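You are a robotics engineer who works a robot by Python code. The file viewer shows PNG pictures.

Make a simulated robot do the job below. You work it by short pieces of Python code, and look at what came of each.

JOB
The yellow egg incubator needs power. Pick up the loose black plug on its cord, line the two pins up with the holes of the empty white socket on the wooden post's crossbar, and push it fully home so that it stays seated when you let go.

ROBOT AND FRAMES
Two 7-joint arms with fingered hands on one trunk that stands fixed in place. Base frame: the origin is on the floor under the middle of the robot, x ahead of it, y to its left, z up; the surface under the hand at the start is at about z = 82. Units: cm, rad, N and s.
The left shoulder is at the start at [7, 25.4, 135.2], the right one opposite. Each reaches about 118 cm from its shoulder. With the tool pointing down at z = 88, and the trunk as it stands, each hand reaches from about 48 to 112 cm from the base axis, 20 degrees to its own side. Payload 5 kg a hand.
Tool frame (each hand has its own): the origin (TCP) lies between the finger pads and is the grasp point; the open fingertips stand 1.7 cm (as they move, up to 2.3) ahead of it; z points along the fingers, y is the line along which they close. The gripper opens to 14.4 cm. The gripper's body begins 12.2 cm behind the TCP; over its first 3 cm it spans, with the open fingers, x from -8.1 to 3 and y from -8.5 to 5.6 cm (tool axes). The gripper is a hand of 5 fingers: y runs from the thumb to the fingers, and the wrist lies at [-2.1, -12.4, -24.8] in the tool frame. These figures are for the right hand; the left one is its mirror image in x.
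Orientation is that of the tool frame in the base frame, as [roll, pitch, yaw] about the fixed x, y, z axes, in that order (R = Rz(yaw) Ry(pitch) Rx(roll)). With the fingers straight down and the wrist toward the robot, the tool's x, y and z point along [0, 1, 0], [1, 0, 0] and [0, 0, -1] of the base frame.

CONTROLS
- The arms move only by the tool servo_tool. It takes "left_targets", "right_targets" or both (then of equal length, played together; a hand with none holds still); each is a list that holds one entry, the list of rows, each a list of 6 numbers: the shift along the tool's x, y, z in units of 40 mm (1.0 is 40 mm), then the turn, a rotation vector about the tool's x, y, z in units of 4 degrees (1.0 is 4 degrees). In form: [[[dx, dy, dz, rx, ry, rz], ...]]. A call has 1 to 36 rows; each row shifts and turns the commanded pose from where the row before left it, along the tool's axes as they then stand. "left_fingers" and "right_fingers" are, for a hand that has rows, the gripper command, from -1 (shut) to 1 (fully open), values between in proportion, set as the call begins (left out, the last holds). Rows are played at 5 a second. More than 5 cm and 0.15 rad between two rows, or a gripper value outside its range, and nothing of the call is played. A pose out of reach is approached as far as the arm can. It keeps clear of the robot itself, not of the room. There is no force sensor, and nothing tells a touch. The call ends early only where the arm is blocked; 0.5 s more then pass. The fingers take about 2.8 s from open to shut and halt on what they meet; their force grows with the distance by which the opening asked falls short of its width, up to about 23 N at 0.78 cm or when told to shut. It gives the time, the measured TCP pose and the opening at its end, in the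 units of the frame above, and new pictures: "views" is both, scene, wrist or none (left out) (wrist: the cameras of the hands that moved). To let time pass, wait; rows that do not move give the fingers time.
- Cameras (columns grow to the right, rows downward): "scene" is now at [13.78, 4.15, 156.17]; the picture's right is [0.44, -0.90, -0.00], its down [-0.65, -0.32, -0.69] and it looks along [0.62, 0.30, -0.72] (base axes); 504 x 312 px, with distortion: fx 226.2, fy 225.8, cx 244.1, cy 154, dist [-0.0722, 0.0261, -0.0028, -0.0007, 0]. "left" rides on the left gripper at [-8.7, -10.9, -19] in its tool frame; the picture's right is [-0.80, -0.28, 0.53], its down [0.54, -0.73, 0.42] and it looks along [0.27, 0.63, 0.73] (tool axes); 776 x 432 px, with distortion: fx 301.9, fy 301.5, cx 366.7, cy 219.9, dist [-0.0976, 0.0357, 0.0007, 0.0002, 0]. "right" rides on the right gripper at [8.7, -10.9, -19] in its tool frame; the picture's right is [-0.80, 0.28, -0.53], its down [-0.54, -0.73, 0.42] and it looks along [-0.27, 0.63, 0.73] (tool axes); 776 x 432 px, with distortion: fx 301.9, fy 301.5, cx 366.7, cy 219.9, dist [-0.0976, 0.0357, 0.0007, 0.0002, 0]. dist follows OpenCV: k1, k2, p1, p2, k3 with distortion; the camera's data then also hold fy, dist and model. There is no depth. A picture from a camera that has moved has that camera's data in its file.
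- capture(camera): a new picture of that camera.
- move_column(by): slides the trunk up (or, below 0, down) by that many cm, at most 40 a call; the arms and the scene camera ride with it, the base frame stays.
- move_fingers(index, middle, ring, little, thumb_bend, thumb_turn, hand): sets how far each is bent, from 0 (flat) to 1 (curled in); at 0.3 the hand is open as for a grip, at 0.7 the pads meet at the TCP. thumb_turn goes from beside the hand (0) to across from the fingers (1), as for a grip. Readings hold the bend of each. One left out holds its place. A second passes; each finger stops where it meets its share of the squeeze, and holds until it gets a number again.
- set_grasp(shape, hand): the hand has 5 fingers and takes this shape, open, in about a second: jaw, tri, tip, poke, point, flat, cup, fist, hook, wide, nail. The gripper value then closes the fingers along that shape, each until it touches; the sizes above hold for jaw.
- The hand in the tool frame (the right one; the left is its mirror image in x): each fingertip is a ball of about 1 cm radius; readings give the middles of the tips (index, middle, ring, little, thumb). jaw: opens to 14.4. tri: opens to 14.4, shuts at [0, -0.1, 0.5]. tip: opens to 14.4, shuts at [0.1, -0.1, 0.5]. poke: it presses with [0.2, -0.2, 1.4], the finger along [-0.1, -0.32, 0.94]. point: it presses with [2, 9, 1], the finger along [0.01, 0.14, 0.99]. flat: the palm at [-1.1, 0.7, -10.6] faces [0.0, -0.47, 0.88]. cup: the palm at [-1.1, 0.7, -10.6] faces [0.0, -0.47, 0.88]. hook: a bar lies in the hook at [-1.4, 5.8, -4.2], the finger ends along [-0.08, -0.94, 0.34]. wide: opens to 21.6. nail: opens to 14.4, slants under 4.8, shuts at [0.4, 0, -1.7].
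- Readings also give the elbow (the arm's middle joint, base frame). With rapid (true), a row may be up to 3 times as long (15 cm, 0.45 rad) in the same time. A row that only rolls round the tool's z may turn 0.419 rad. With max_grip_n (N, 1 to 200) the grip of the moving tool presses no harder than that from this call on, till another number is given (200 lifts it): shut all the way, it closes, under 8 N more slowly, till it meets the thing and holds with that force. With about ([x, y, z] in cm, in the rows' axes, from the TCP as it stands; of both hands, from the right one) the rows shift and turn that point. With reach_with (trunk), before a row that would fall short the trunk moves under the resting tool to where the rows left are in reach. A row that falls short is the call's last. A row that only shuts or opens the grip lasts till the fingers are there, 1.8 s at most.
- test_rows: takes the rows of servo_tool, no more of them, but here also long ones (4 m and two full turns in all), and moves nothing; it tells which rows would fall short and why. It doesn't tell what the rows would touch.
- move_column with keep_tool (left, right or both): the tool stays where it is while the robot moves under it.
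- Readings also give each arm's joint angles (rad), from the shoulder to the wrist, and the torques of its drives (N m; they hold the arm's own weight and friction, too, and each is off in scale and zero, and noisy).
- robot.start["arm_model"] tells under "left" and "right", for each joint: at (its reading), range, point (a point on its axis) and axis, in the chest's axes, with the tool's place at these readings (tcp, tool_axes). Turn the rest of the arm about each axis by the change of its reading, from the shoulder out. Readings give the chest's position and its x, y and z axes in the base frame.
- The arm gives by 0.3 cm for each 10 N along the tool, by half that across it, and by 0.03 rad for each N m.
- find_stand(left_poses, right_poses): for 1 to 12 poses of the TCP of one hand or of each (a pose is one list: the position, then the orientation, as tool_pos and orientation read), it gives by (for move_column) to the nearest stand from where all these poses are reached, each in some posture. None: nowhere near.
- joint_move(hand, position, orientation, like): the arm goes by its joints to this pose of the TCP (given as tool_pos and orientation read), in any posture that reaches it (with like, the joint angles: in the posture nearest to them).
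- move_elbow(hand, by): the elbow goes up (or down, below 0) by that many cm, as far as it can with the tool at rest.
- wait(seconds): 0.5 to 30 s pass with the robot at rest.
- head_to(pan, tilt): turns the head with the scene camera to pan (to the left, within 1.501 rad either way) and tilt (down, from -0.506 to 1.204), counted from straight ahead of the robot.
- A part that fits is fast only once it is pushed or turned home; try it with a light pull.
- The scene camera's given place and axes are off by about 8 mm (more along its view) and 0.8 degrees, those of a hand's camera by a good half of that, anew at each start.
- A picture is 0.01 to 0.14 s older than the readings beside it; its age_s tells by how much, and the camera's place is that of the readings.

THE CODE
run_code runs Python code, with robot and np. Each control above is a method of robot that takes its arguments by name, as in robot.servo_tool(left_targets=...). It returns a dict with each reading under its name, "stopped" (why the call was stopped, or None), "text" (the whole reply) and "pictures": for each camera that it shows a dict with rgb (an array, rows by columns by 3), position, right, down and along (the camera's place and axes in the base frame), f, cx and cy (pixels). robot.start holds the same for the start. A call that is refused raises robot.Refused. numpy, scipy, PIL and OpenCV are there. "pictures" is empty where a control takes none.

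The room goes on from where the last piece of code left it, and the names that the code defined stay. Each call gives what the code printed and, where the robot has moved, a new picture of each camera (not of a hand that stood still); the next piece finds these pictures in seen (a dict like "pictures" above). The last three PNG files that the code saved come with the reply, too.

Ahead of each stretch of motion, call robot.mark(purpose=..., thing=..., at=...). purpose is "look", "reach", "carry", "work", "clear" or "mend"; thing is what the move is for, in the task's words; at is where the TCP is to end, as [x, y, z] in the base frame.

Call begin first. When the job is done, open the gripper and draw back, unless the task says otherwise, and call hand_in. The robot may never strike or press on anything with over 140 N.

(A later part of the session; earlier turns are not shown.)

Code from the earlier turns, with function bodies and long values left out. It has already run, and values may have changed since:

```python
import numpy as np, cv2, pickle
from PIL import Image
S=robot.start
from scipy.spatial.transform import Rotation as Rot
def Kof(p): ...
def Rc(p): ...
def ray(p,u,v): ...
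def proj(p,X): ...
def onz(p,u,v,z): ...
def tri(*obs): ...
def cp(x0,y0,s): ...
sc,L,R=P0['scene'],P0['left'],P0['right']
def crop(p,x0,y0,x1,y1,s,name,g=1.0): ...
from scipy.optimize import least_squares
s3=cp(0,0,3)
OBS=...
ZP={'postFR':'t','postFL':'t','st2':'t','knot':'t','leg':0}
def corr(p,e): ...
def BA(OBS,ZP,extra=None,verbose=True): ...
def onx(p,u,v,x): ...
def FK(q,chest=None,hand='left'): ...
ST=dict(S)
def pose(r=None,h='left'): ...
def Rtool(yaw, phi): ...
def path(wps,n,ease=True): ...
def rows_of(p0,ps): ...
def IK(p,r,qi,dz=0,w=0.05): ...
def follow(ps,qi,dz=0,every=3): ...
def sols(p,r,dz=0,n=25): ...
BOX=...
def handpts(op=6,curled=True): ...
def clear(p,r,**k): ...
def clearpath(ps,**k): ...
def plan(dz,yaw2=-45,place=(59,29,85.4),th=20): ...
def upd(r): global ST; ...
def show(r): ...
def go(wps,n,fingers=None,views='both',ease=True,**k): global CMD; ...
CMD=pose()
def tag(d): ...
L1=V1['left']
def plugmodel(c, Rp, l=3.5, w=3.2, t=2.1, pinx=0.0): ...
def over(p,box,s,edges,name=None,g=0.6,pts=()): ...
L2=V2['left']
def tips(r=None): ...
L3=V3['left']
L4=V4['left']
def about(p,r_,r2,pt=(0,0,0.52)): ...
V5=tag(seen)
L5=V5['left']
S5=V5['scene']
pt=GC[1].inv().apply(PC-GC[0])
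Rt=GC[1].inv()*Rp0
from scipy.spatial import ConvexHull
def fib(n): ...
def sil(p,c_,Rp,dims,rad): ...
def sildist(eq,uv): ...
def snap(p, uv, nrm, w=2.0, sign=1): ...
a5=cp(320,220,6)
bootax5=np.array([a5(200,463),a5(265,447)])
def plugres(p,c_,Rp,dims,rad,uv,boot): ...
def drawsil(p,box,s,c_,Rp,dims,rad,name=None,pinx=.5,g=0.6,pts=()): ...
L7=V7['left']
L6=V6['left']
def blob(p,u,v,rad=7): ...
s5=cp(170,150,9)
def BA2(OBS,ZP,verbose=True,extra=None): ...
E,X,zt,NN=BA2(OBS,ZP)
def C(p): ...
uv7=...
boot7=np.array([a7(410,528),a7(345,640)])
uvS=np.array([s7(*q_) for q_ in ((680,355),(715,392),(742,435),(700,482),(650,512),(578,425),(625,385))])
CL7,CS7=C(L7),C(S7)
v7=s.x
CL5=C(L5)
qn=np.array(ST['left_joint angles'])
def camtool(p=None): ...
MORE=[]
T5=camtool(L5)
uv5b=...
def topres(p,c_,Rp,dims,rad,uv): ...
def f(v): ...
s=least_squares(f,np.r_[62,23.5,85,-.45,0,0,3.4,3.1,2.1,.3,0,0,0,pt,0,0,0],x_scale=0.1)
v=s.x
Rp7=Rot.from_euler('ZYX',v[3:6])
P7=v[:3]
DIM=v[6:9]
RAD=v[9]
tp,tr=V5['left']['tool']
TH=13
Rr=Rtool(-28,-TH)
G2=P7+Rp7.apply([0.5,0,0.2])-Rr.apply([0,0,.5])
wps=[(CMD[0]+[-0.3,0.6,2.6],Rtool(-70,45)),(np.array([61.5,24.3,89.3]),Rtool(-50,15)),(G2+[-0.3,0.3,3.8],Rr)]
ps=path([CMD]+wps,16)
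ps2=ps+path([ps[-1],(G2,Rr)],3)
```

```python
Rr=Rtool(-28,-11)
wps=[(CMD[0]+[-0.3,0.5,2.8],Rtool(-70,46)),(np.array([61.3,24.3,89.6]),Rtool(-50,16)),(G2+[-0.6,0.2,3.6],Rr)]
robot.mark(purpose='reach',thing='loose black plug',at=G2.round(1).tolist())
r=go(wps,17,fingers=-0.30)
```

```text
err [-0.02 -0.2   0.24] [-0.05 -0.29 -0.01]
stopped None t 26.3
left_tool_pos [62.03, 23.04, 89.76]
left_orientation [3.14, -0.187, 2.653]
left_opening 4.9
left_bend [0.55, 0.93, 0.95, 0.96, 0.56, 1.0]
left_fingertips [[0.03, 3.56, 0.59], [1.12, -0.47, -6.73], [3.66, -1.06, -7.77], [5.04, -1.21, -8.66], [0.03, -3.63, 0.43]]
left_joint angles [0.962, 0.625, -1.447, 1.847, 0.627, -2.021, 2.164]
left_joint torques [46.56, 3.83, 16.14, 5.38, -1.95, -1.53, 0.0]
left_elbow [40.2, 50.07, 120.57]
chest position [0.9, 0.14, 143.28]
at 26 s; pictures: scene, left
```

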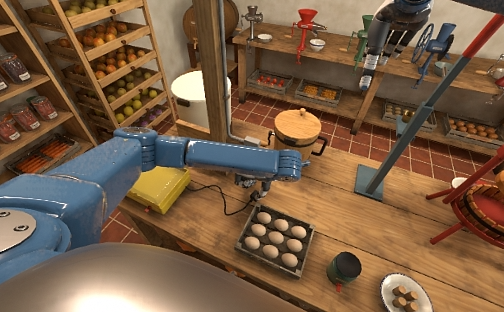

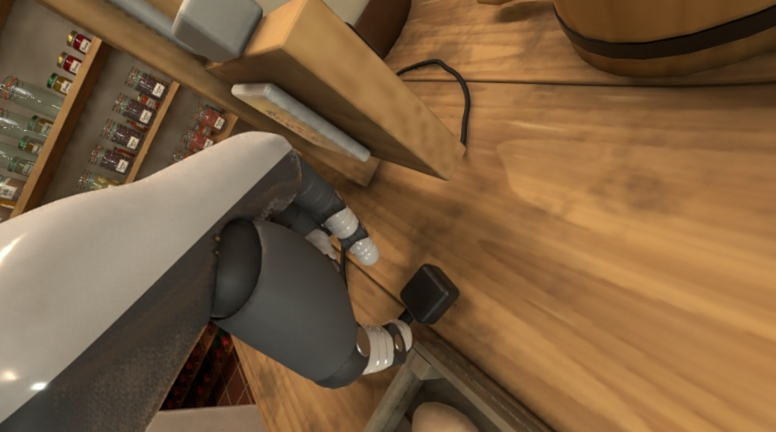

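```python
V8=tag(seen);L8=V8['left'];S8=V8['scene']
crop(L8,370,240,480,370,8,'a.png',0.5)
crop(S8,215,160,295,225,13,'b.png',0.6)
crop(L8,220,0,480,200,4,'c.png',0.7)
```

```text
at 26 s; pictures: a.png, b.png, c.png
```

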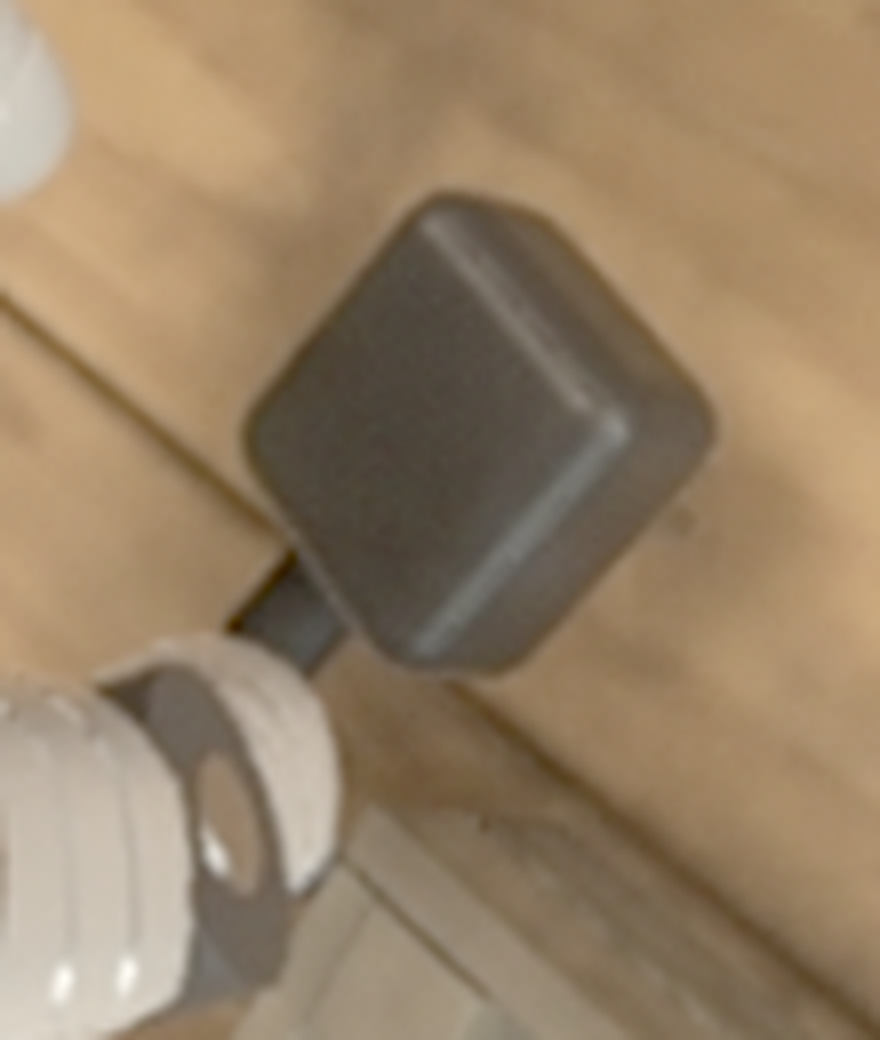

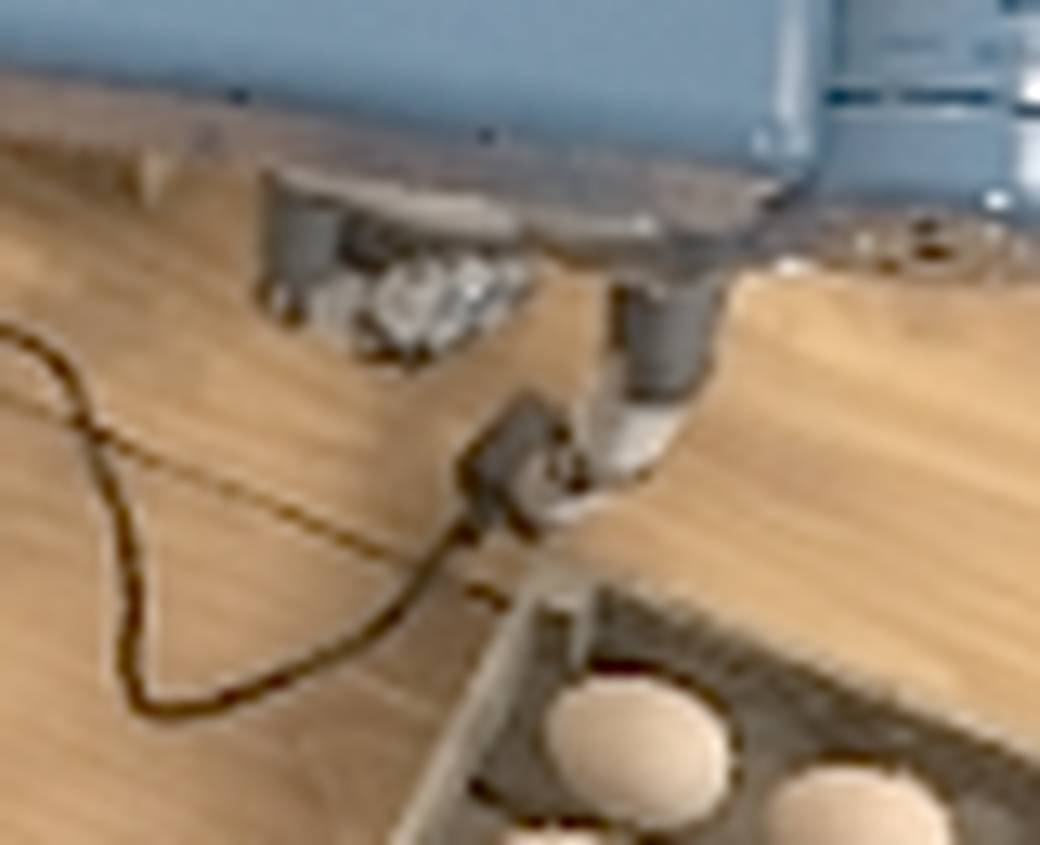

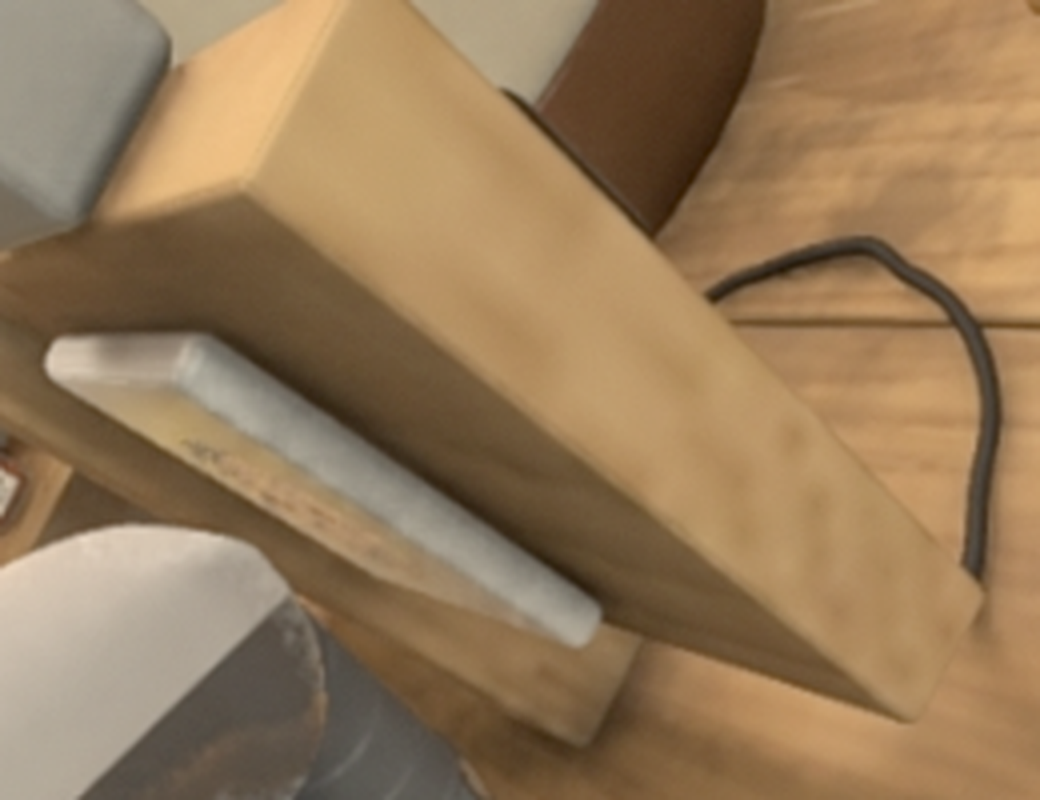

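```python
a8=cp(370,240,8);c8=cp(220,0,4)
OBS['barTF'].append((L8,*c8(243,186)));OBS['barBF'].append((L8,*c8(910,726)));OBS['crate'].append((L8,*a8(370,803)))
E,X,zt,NN=BA2(OBS,ZP)
CL8=C(L8)
uv8=np.array([a8(*q_) for q_ in ((445,190),(500,200),(545,217),(610,288),(680,370),(717,418),(700,462),(640,528),(570,605),(520,662),(485,675),(430,671),(385,652),(340,605),(280,520),(242,440),(262,385),(330,305),(400,222))])
boot8=np.array([a8(320,590),a8(272,648)])
def f(v):
    Rp=Rot.from_euler('ZYX',v[3:6])
    return np.r_[np.array(plugres(CL8,v[:3],Rp,DIM,RAD,uv8,boot8))/0.4,v[4:6]/[0.3,0.1],(v[2]-85.0)/0.3]
s=least_squares(f,np.r_[63,23.5,85,0,0,0],x_scale=0.1);v8=s.x
print(s.cost,v8[:3],np.degrees(v8[3:6]),np.sqrt(np.diag(np.linalg.inv(s.jac.T@s.jac))))
P8=v8[:3];Rp8=Rot.from_euler('ZYX',v8[3:6])
drawsil(CL8,(370,240,480,370),8,P8,Rp8,DIM,RAD,'a.png',g=.5,pts=tips()[[0,4]]);
drawsil(C(S8),(235,175,280,215),18,P8,Rp8,DIM,RAD,'b.png',pts=tips()[[0,4]]);
```

```text
zt 81.86901159562657 cost 28.348000808463382
scene [ 0.35  0.04 -0.31] [0.06 0.35 0.12] sd [0.35 0.35 0.46] [0.23 0.24 0.25]
left [-0.48 -0.    0.62] [ 0.18 -0.21 -0.13] sd [0.09 0.08 0.12] [0.13 0.15 0.16]
right [-0.11 -0.1  -0.28] [-0.01  0.01  0.04] sd [0.23 0.19 0.19] [0.18 0.18 0.2 ]
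holeL [69.85 31.02 97.81] [0.3, 0.1, 0.1, 0.1, 0.1, 0.0, 0.1, 0.1]
holeR [69.84 29.12 97.81] [0.2, 0.1, 0.1, 0.0, 0.1, 0.1, 0.1, 0.1]
barTF [ 70.93  20.14 103.75] [0.6, 0.4, 0.6, 1.2, 1.1, 0.5, 0.2, 0.7, 0.3]
barBF [70.9  20.06 91.94] [0.5, 0.5, 0.3, 0.7, 0.7, 0.4, 0.2, 0.1, 0.2, 0.4, 0.7]
crate [59.93 19.98 86.11] [0.3, 0.2, 2.7, 0.3]
8.941550961344092 [63.24 21.66 85.14] [-14.66  -2.2   -2.75] [0.02 0.05 0.08 0.01 0.02 0.04]
at 26 s; pictures: a.png, b.png
```

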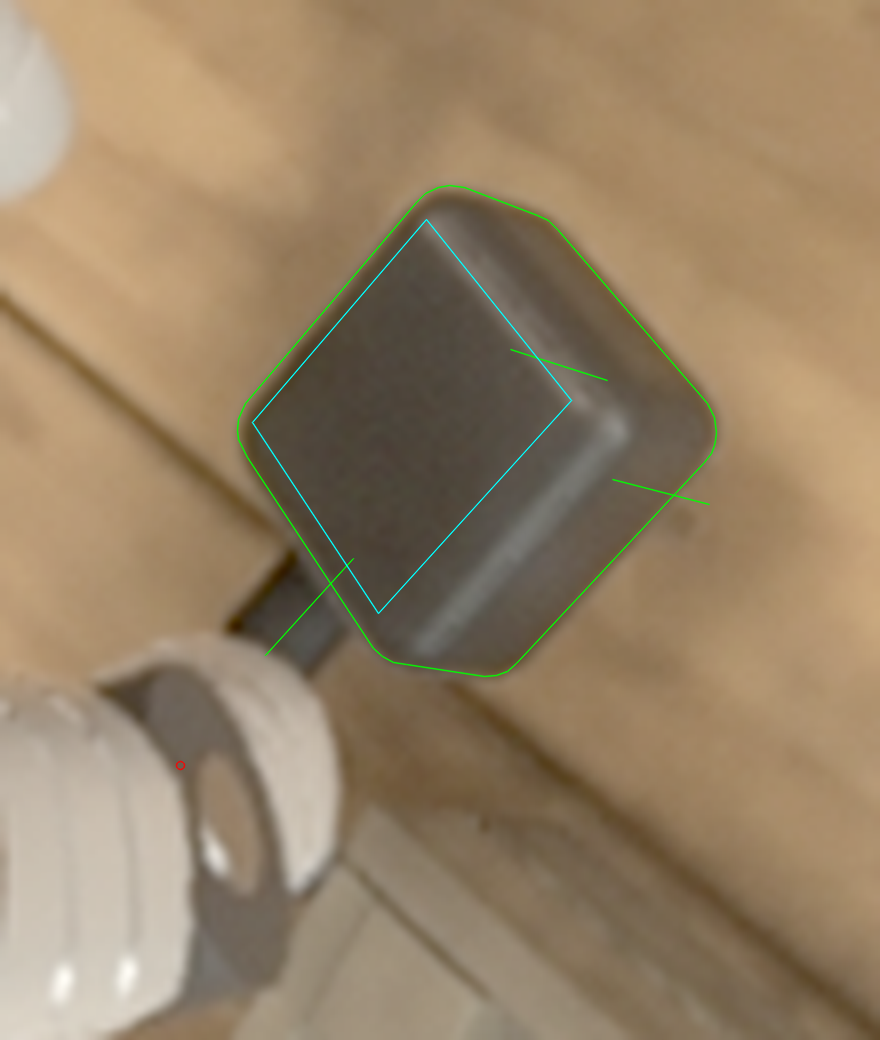

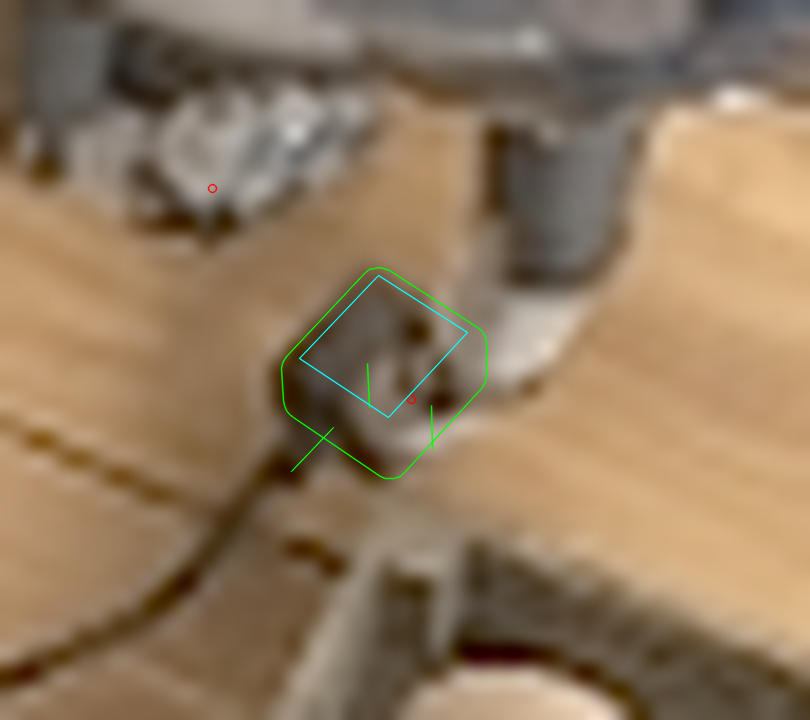

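```python
T8=camtool(L8)
out=[(262,131),(283,137),(293,149),(303,163),(320,178),(338,197),(352,214),(365,235),(377,252)]
KN=[]
for yy in (3.0,4.5):
    for uv in out:
        o,d=ray(T8,*uv);KN.append(o+d*(yy-o[1])/d[1])
KN=np.array(KN);print(KN.reshape(2,-1,3))
def bdist(W,n):
    lo,hi=BOX[n];return np.linalg.norm(np.maximum(0,np.maximum(np.array(lo)-W,W-np.array(hi))),axis=1).min()
for yw in (-15,-20):
  for th in (8,11,14,17):
    Rr=Rtool(yw,-th);g=P8+Rot.from_euler('z',-15,degrees=True).apply([0.3,0,0.15])-Rr.apply([0,0,.5]);W=Rr.apply(KN)+g
    ps=path([CMD,(g,Rr)],5)
    print(yw,th,'maxX',W[:9,0].max().round(2),W[9:,0].max().round(2),W[W[:,0].argmax()],'plate',bdist(W,'plate').round(2),'bar',bdist(W,'bar').round(2),{k:round(float(v),1) for k,v in clear(g,Rr,op=4.4).items() if v<2},robot.test_rows(left_targets=[rows_of(CMD,ps)])['text'][:90])
```

```text
[[[ -2.69   3.   -13.03]
  [ -3.15   3.   -12.1 ]
  [ -3.     3.   -11.24]
  [ -2.75   3.   -10.21]
  [ -2.7    3.    -8.73]
  [ -2.47   3.    -6.72]
  [ -2.13   3.    -4.74]
  [ -1.42   3.    -2.07]
  [ -0.81   3.     0.65]]

 [[ -2.08   4.5  -12.38]
  [ -2.59   4.5  -11.34]
  [ -2.42   4.5  -10.39]
  [ -2.14   4.5   -9.24]
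  [ -2.08   4.5   -7.59]
  [ -1.83   4.5   -5.36]
  [ -1.46   4.5   -3.15]
  [ -0.67   4.5   -0.19]
  [  0.02   4.5    2.84]]]
-15 8 maxX 69.01 68.76 [69.01 23.22 97.32] plate 1.48 bar 1.89 {'bar': 1.8, 'plate': 1.1, 'crate': 1.9} every row is in reach
left fingertips at the last pose, as now bent (base frame): [[64.5, 
-15 11 maxX 69.61 69.33 [69.61 23.06 97.05] plate 1.3 bar 1.29 {'bar': 1.2, 'plate': 0.7, 'crate': 1.9} every row is in reach
left fingertips at the last pose, as now bent (base frame): [[64.4, 
-15 14 maxX 70.2 69.88 [70.2  22.91 96.75] plate 1.29 bar 0.7 {'bar': 0.6, 'plate': 0.4, 'crate': 1.9} every row is in reach
left fingertips at the last pose, as now bent (base frame): [[64.4, 
-15 17 maxX 70.77 70.42 [70.77 22.75 96.41] plate 1.29 bar 0.13 {'bar': 0.1, 'plate': 0.0, 'crate': 1.9, 'table': 2.0} every row is in reach
left fingertips at the last pose, as now bent (base frame): [[64.4, 
-20 8 maxX 69.13 69.02 [69.13 22.74 97.32] plate 1.71 bar 1.77 {'bar': 1.5, 'plate': 1.1, 'crate': 1.6} every row is in reach
left fingertips at the last pose, as now bent (base frame): [[64.7, 
-20 11 maxX 69.72 69.57 [69.72 22.53 97.05] plate 1.7 bar 1.18 {'bar': 1.0, 'plate': 0.7, 'crate': 1.6} every row is in reach
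left fingertips at the last pose, as now bent (base frame): [[64.8, 
-20 14 maxX 70.29 70.12 [70.29 22.32 96.75] plate 1.7 bar 0.61 {'bar': 0.5, 'plate': 0.4, 'crate': 1.7} every row is in reach
left fingertips at the last pose, as now bent (base frame): [[64.7, 
-20 17 maxX 70.84 70.64 [70.84 22.12 96.41] plate 1.76 bar 0.06 {'bar': -0.1, 'plate': 0.3, 'crate': 1.7, 'table': 2.0} every row is in reach
left fingertips at the last pose, as now bent (base frame): [[64.7,
at 26 s; pictures: scene
```

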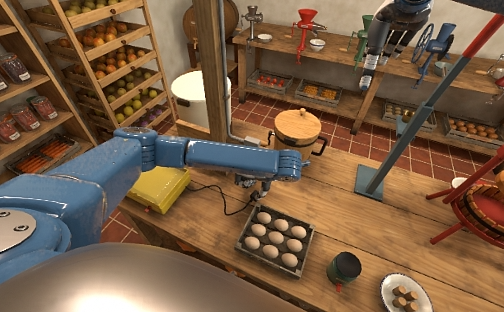

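```python
Rz8=Rot.from_euler('z',-14.7,degrees=True)
print('pin tip',Rz8.inv().apply(onz(CL8,*a8(682,520),82.1)-P8))
Rr=Rtool(-15.5,-11);G2=np.array([P8[0],P8[1],85.05])+Rz8.apply([0.15,0,0.25])-Rr.apply([0,0,.5])
G2c=G2-np.array([0.03,-0.18,0.18]);print(G2,G2c)
robot.mark(purpose='reach',thing='loose black plug',at=G2.round(1).tolist())
r=go([(G2c+[-0.1,0,2.6],Rr),(G2c,Rr)],7)
V9=tag(r['pictures']);L9=V9['left']
drawsil(C(L9),(330,230,470,370),7,P8,Rp8,DIM,RAD,'a.png',g=.5,pts=tips()[[0,4]]);
```

```text
pin tip [ 0.24 -0.95 -3.04]
[63.47 21.6  85.79] [63.44 21.78 85.61]
err [ 0.07 -0.22  0.21] [ 0.07 -0.08 -0.14]
stopped None t 28.1
left_tool_pos [63.51, 21.56, 85.82]
left_orientation [3.14, -0.191, 2.869]
left_opening 4.9
left_bend [0.55, 0.93, 0.95, 0.96, 0.56, 1.0]
left_fingertips [[0.03, 3.56, 0.59], [1.12, -0.47, -6.73], [3.66, -1.06, -7.77], [5.04, -1.21, -8.66], [0.03, -3.63, 0.43]]
left_joint angles [1.115, 0.536, -1.672, 1.67, 0.88, -1.915, 2.443]
left_joint torques [50.25, 1.9, 16.31, 3.96, -1.28, -1.89, 0.01]
left_elbow [44.52, 46.44, 124.27]
chest position [0.74, 0.05, 143.14]
at 28 s; pictures: scene, left, a.png
```

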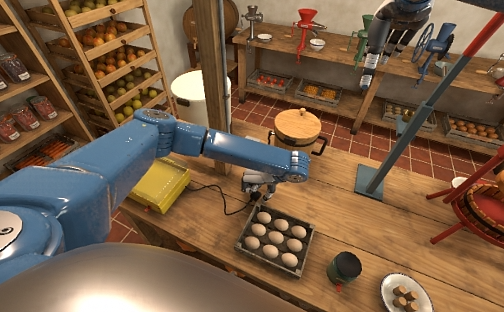

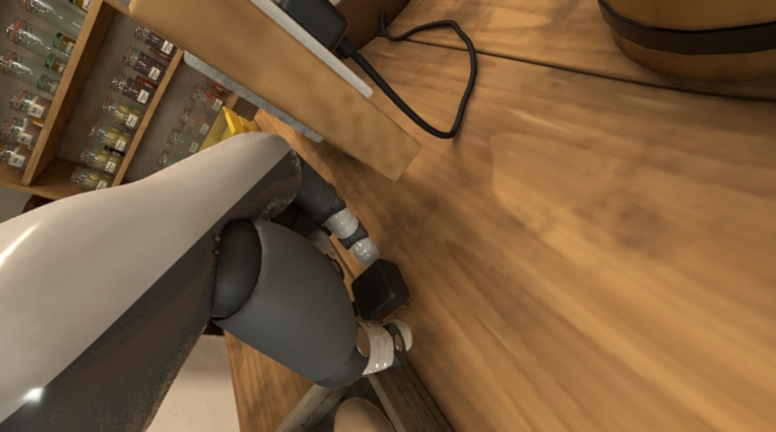

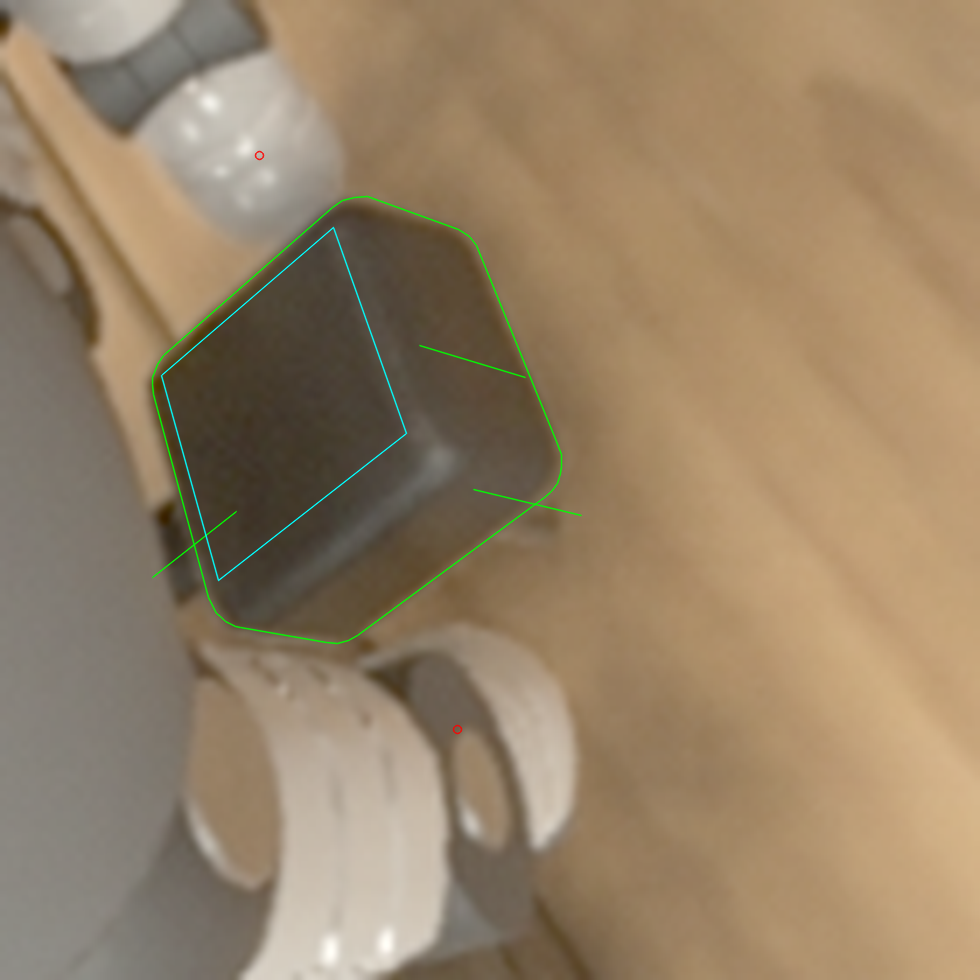

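```python
r=upd(robot.servo_tool(left_targets=[[[0]*6]],left_fingers=-1,max_grip_n=23,views='wrist'));show(r)
V10=tag(r['pictures']);L10=V10['left']
drawsil(C(L10),(330,230,470,370),7,P8,Rp8,DIM,RAD,'a.png',g=.5,pinx=.2,pts=tips()[[0,4]]);
wps=[(CMD[0]+[-1.8,1.0,3.5],Rtool(-15,-5)),(np.array([61,26.5,94.5]),Rtool(-10,35)),(np.array([62.5,30.1,97.7]),Rtool(0,79))]
ps=path([CMD]+wps,20);print(clearpath(ps,op=3));print(robot.test_rows(left_targets=[rows_of(CMD,ps)])['text'])
q=follow(ps,np.array(ST['left_joint angles']),8,3)
```

```text
stopped None t 30.2
left_tool_pos [63.35, 21.51, 86.04]
left_orientation [3.141, -0.191, 2.869]
left_opening 2.69
left_bend [0.62, 1.0, 1.0, 1.0, 0.61, 1.0]
left_fingertips [[-0.03, 2.25, 0.57], [1.24, -0.52, -8.25], [3.5, -0.77, -9.24], [5.06, -0.83, -10.02], [-0.02, -2.8, 0.38]]
left_joint angles [1.115, 0.539, -1.67, 1.672, 0.88, -1.915, 2.442]
left_joint torques [51.02, 2.57, 16.25, 4.26, -1.37, -1.89, 0.05]
left_elbow [44.5, 46.28, 124.14]
chest position [0.75, 0.05, 143.15]
{'post': (7.4, 19), 'pipe': (8.2, 19), 'bar': (2.1, 0), 'plate': (1.2, 0), 'jbox': (4.8, 1), 'crate': (0.6, 1), 'eggs': (3.3, 1), 'inc': (13.1, 19), 'table': (2.8, 0), 'churn': (8.1, 0)}
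every row is in reach
left fingertips at the last pose, as now bent (base frame): [[63.1, 32.3, 97.7], [54.2, 29.5, 98.2], [52.8, 29.2, 96.2], [51.7, 29.2, 94.7], [62.9, 27.2, 97.8]]
0 [63. 22. 87.] [ 1.2   0.54 -1.79  1.68  0.96 -1.84  2.5 ] 0.0 elb [ 46.  46. 127.] wr [ 62.   9. 111.]
3 [61. 24. 91.] [ 1.35  0.64 -1.94  1.93  0.92 -1.76  2.76] 0.0 elb [ 45.  51. 133.] wr [ 55.  12. 115.]
6 [61. 25. 93.] [ 1.18  0.77 -1.79  2.09  0.59 -1.84  2.88] 0.0 elb [ 40.  55. 129.] wr [ 49.  15. 116.]
9 [61. 26. 94.] [ 0.8   0.84 -1.47  2.19  0.14 -1.9   2.85] 0.0 elb [ 32.  58. 120.] wr [ 44.  17. 114.]
12 [61. 28. 96.] [ 0.39  0.82 -1.12  2.21 -0.31 -1.82  2.78] 0.0 elb [ 22.  57. 112.] wr [ 40.  18. 111.]
15 [62. 29. 97.] [ 0.09  0.7  -0.85  2.16 -0.71 -1.64  2.81] 0.0 elb [ 13.  54. 106.] wr [ 38.  18. 106.]
18 [62. 30. 98.] [-0.16  0.45 -0.56  2.05 -1.08 -1.35  2.87] 0.0 elb [  3.  44. 100.] wr [ 38.  18. 101.]
19 [62. 30. 98.] [-0.21  0.37 -0.48  2.04 -1.15 -1.26  2.86] 0.0 elb [ 1. 41. 99.] wr [ 38.  18. 100.]
at 30 s; pictures: scene, left, a.png
```

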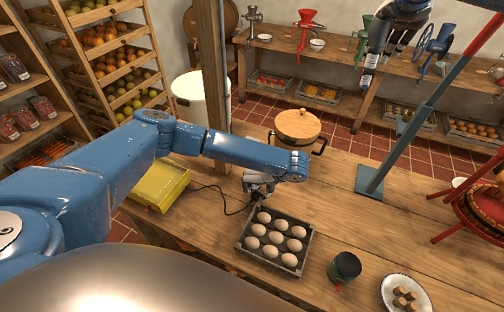

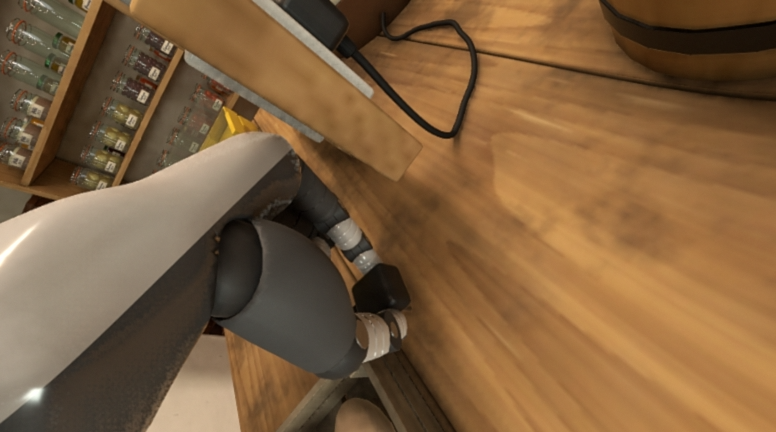

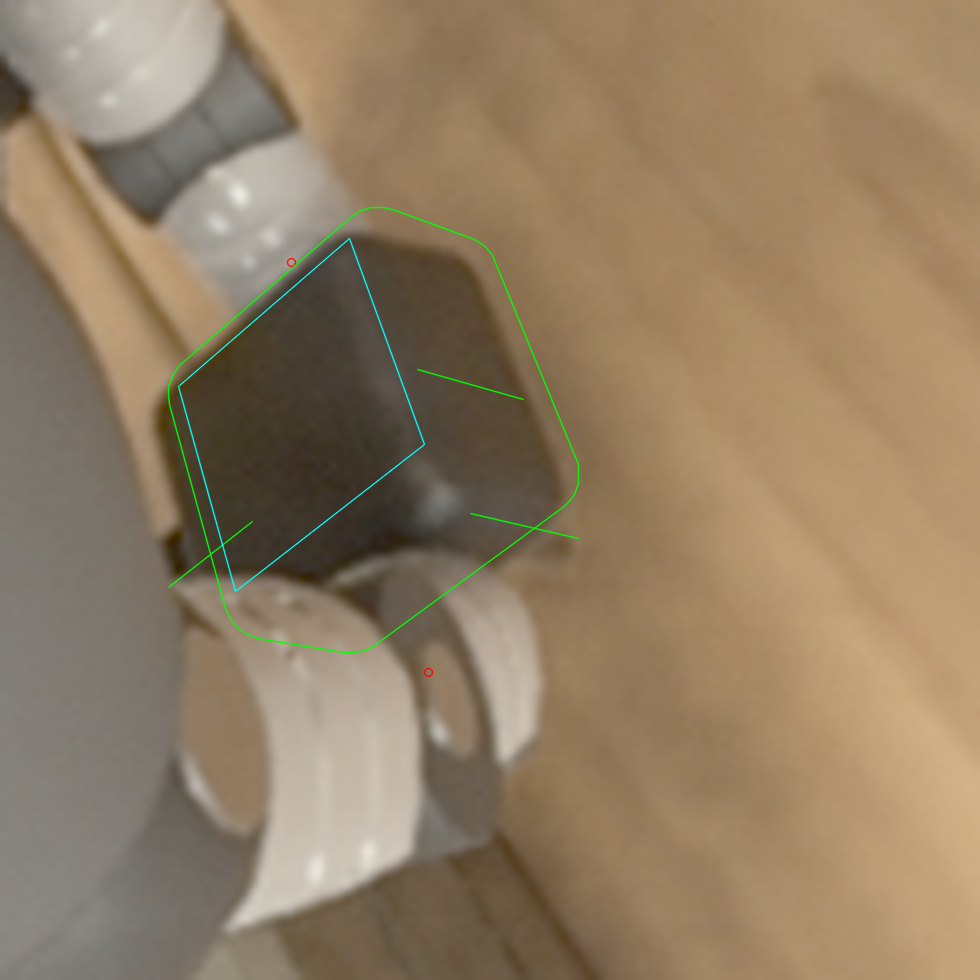

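```python
RI=Rtool(0,79)
wps=[(CMD[0]+[-0.9,1.0,3.8],Rtool(-15,-6)),(np.array([61.3,26.8,95]),Rtool(-10,35)),(np.array([63.0,30.4,97.5]),RI)]
ps=path([CMD]+wps,21);print(clearpath(ps,op=3));t=robot.test_rows(left_targets=[rows_of(CMD,ps)])['text'];print(t)
if 'every row' in t:
    robot.mark(purpose='carry',thing='black plug to the empty white socket',at=[63.0,30.4,97.5])
    r=go(wps,21)
```

```text
{'post': (6.8, 20), 'pipe': (7.8, 20), 'bar': (1.8, 0), 'plate': (0.9, 0), 'jbox': (4.0, 1), 'crate': (1.4, 1), 'eggs': (3.9, 0), 'inc': (12.8, 20), 'table': (2.8, 0), 'churn': (7.7, 0)}
every row is in reach
left fingertips at the last pose, as now bent (base frame): [[63.6, 32.5, 97.5], [54.7, 29.7, 98.0], [53.3, 29.4, 96.0], [52.2, 29.4, 94.4], [63.4, 27.4, 97.6]]
err [-0.06 -0.22  0.19] [0.13 0.1  0.04]
stopped None t 34.9
left_tool_pos [62.94, 30.18, 97.69]
left_orientation [3.13, 1.377, 3.131]
left_opening 2.69
left_bend [0.62, 1.0, 1.0, 1.0, 0.61, 1.0]
left_fingertips [[-0.03, 2.25, 0.57], [1.22, -0.3, -8.47], [3.6, -0.56, -9.31], [5.21, -0.75, -10.0], [-0.02, -2.8, 0.38]]
left_joint angles [-0.012, 0.611, -0.773, 2.044, -1.009, -1.534, 3.011]
left_joint torques [19.03, 8.03, 9.21, 11.46, -5.37, -0.16, -0.24]
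left_elbow [9.02, 49.81, 103.45]
chest position [0.58, 0.15, 143.15]
at 35 s; pictures: scene, left
```

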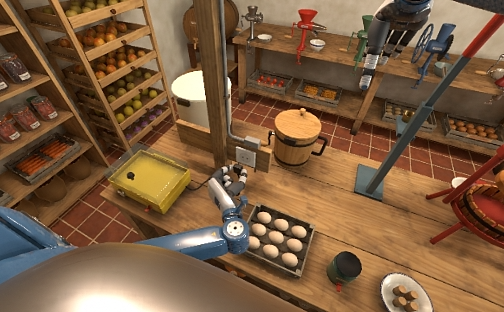

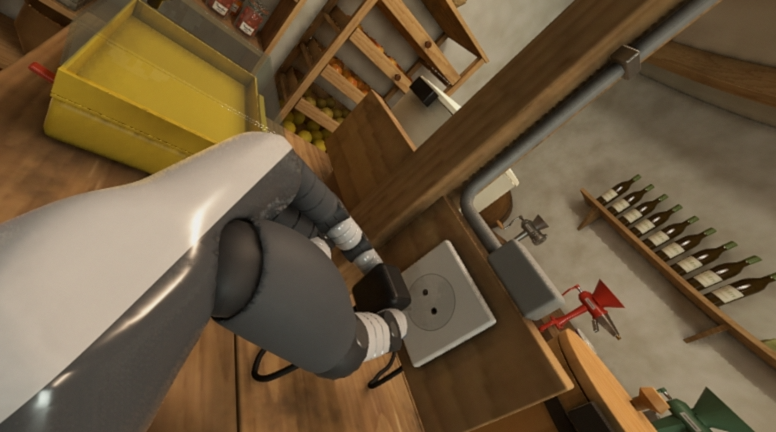

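```python
V11=tag(seen);L11=V11['left'];S11=V11['scene']
crop(L11,340,250,460,350,9,'a.png',0.5)
crop(L11,380,200,600,420,5,'b.png',0.6)
crop(S11,210,135,280,205,14,'c.png',0.6)
```

```text
at 35 s; pictures: a.png, b.png, c.png
```

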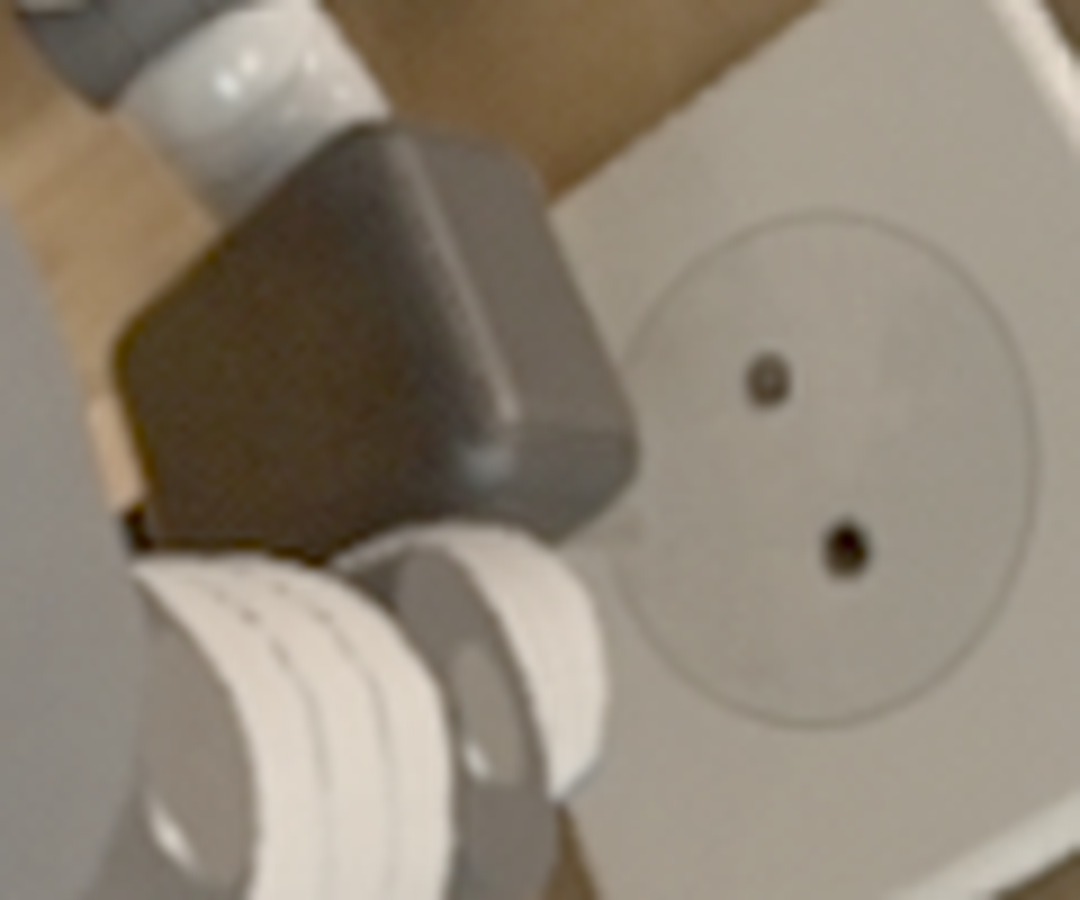

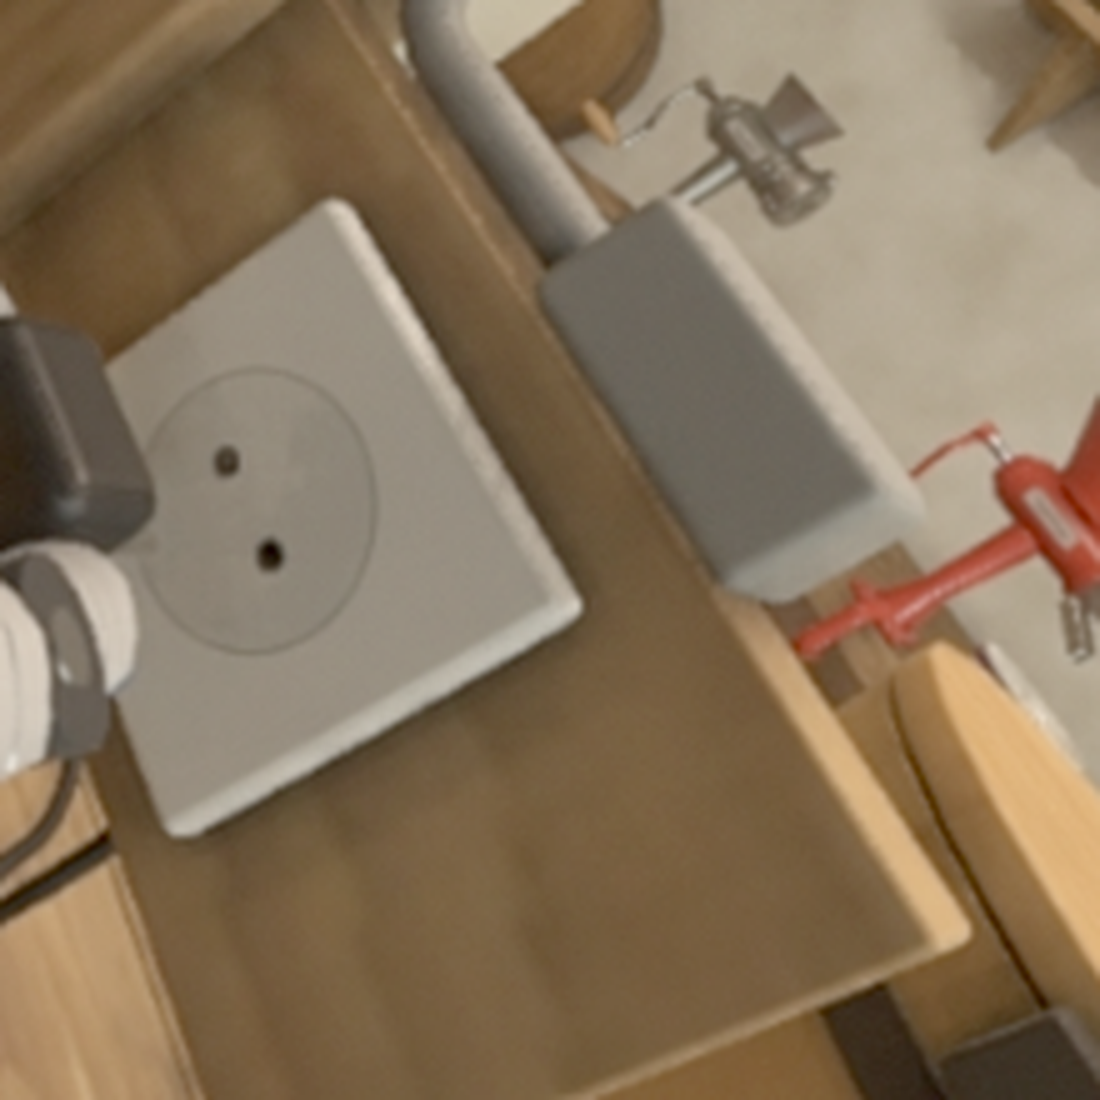

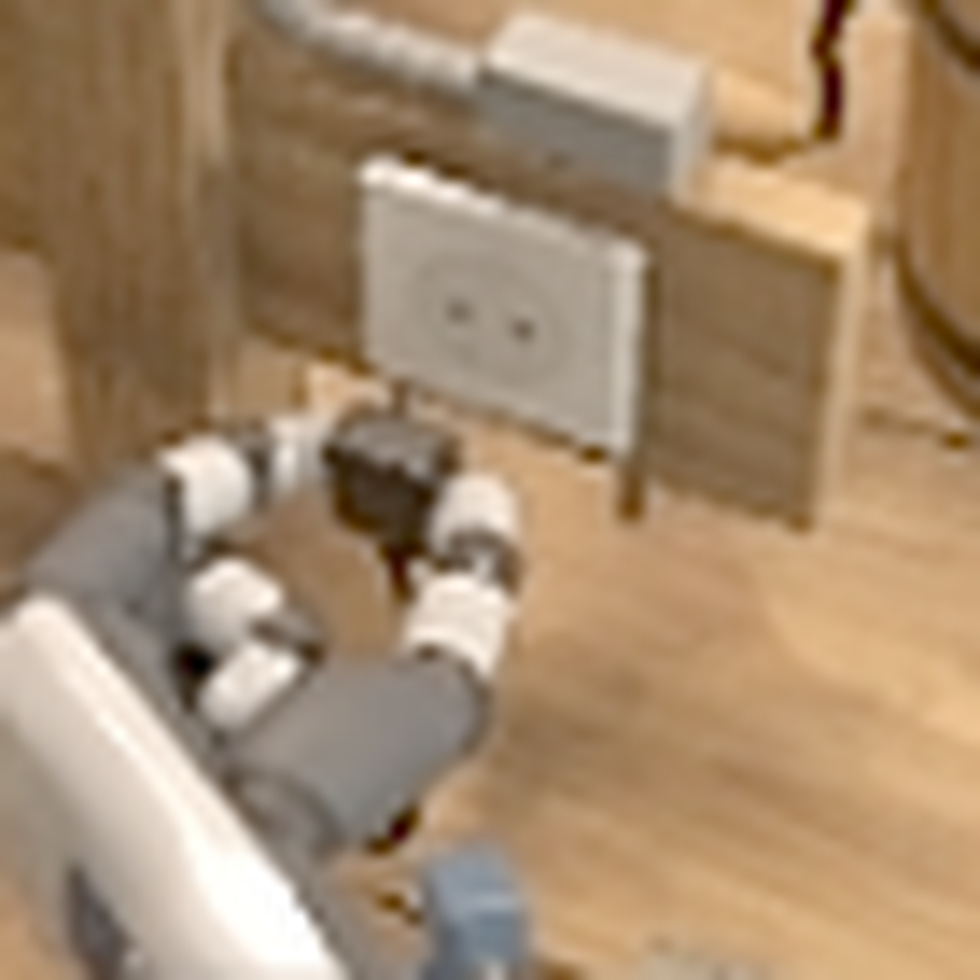

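```python
def enh(p,cx,cy,h=12,s=20,lo=25,hi=98):
    x0,y0=int(cx)-h,int(cy)-h
    im=p['rgb'][y0:y0+2*h,x0:x0+2*h].astype(np.float32)
    im=cv2.resize(im,None,fx=s,fy=s,interpolation=cv2.INTER_CUBIC)
    sub=im[int(h*s*.6):int(h*s*1.5),int(h*s*.8):int(h*s*1.6)].reshape(-1,3);l=np.percentile(sub,3,0);u=np.percentile(sub,hi,0);l=u-1.3*(u-l).mean()
    print((x0,y0));return np.clip((im-l)/(u-l)*235,0,255).astype(np.uint8)
ims=[enh(L8,455,305),enh(L9,407,305),enh(L10,409,308),enh(L11,409,308)]
Image.fromarray(np.vstack([np.hstack(ims[:2]),np.hstack(ims[2:])])).save('a.png')
```

```text
(443, 293)
(395, 293)
(397, 296)
(397, 296)
at 35 s; pictures: a.png
```

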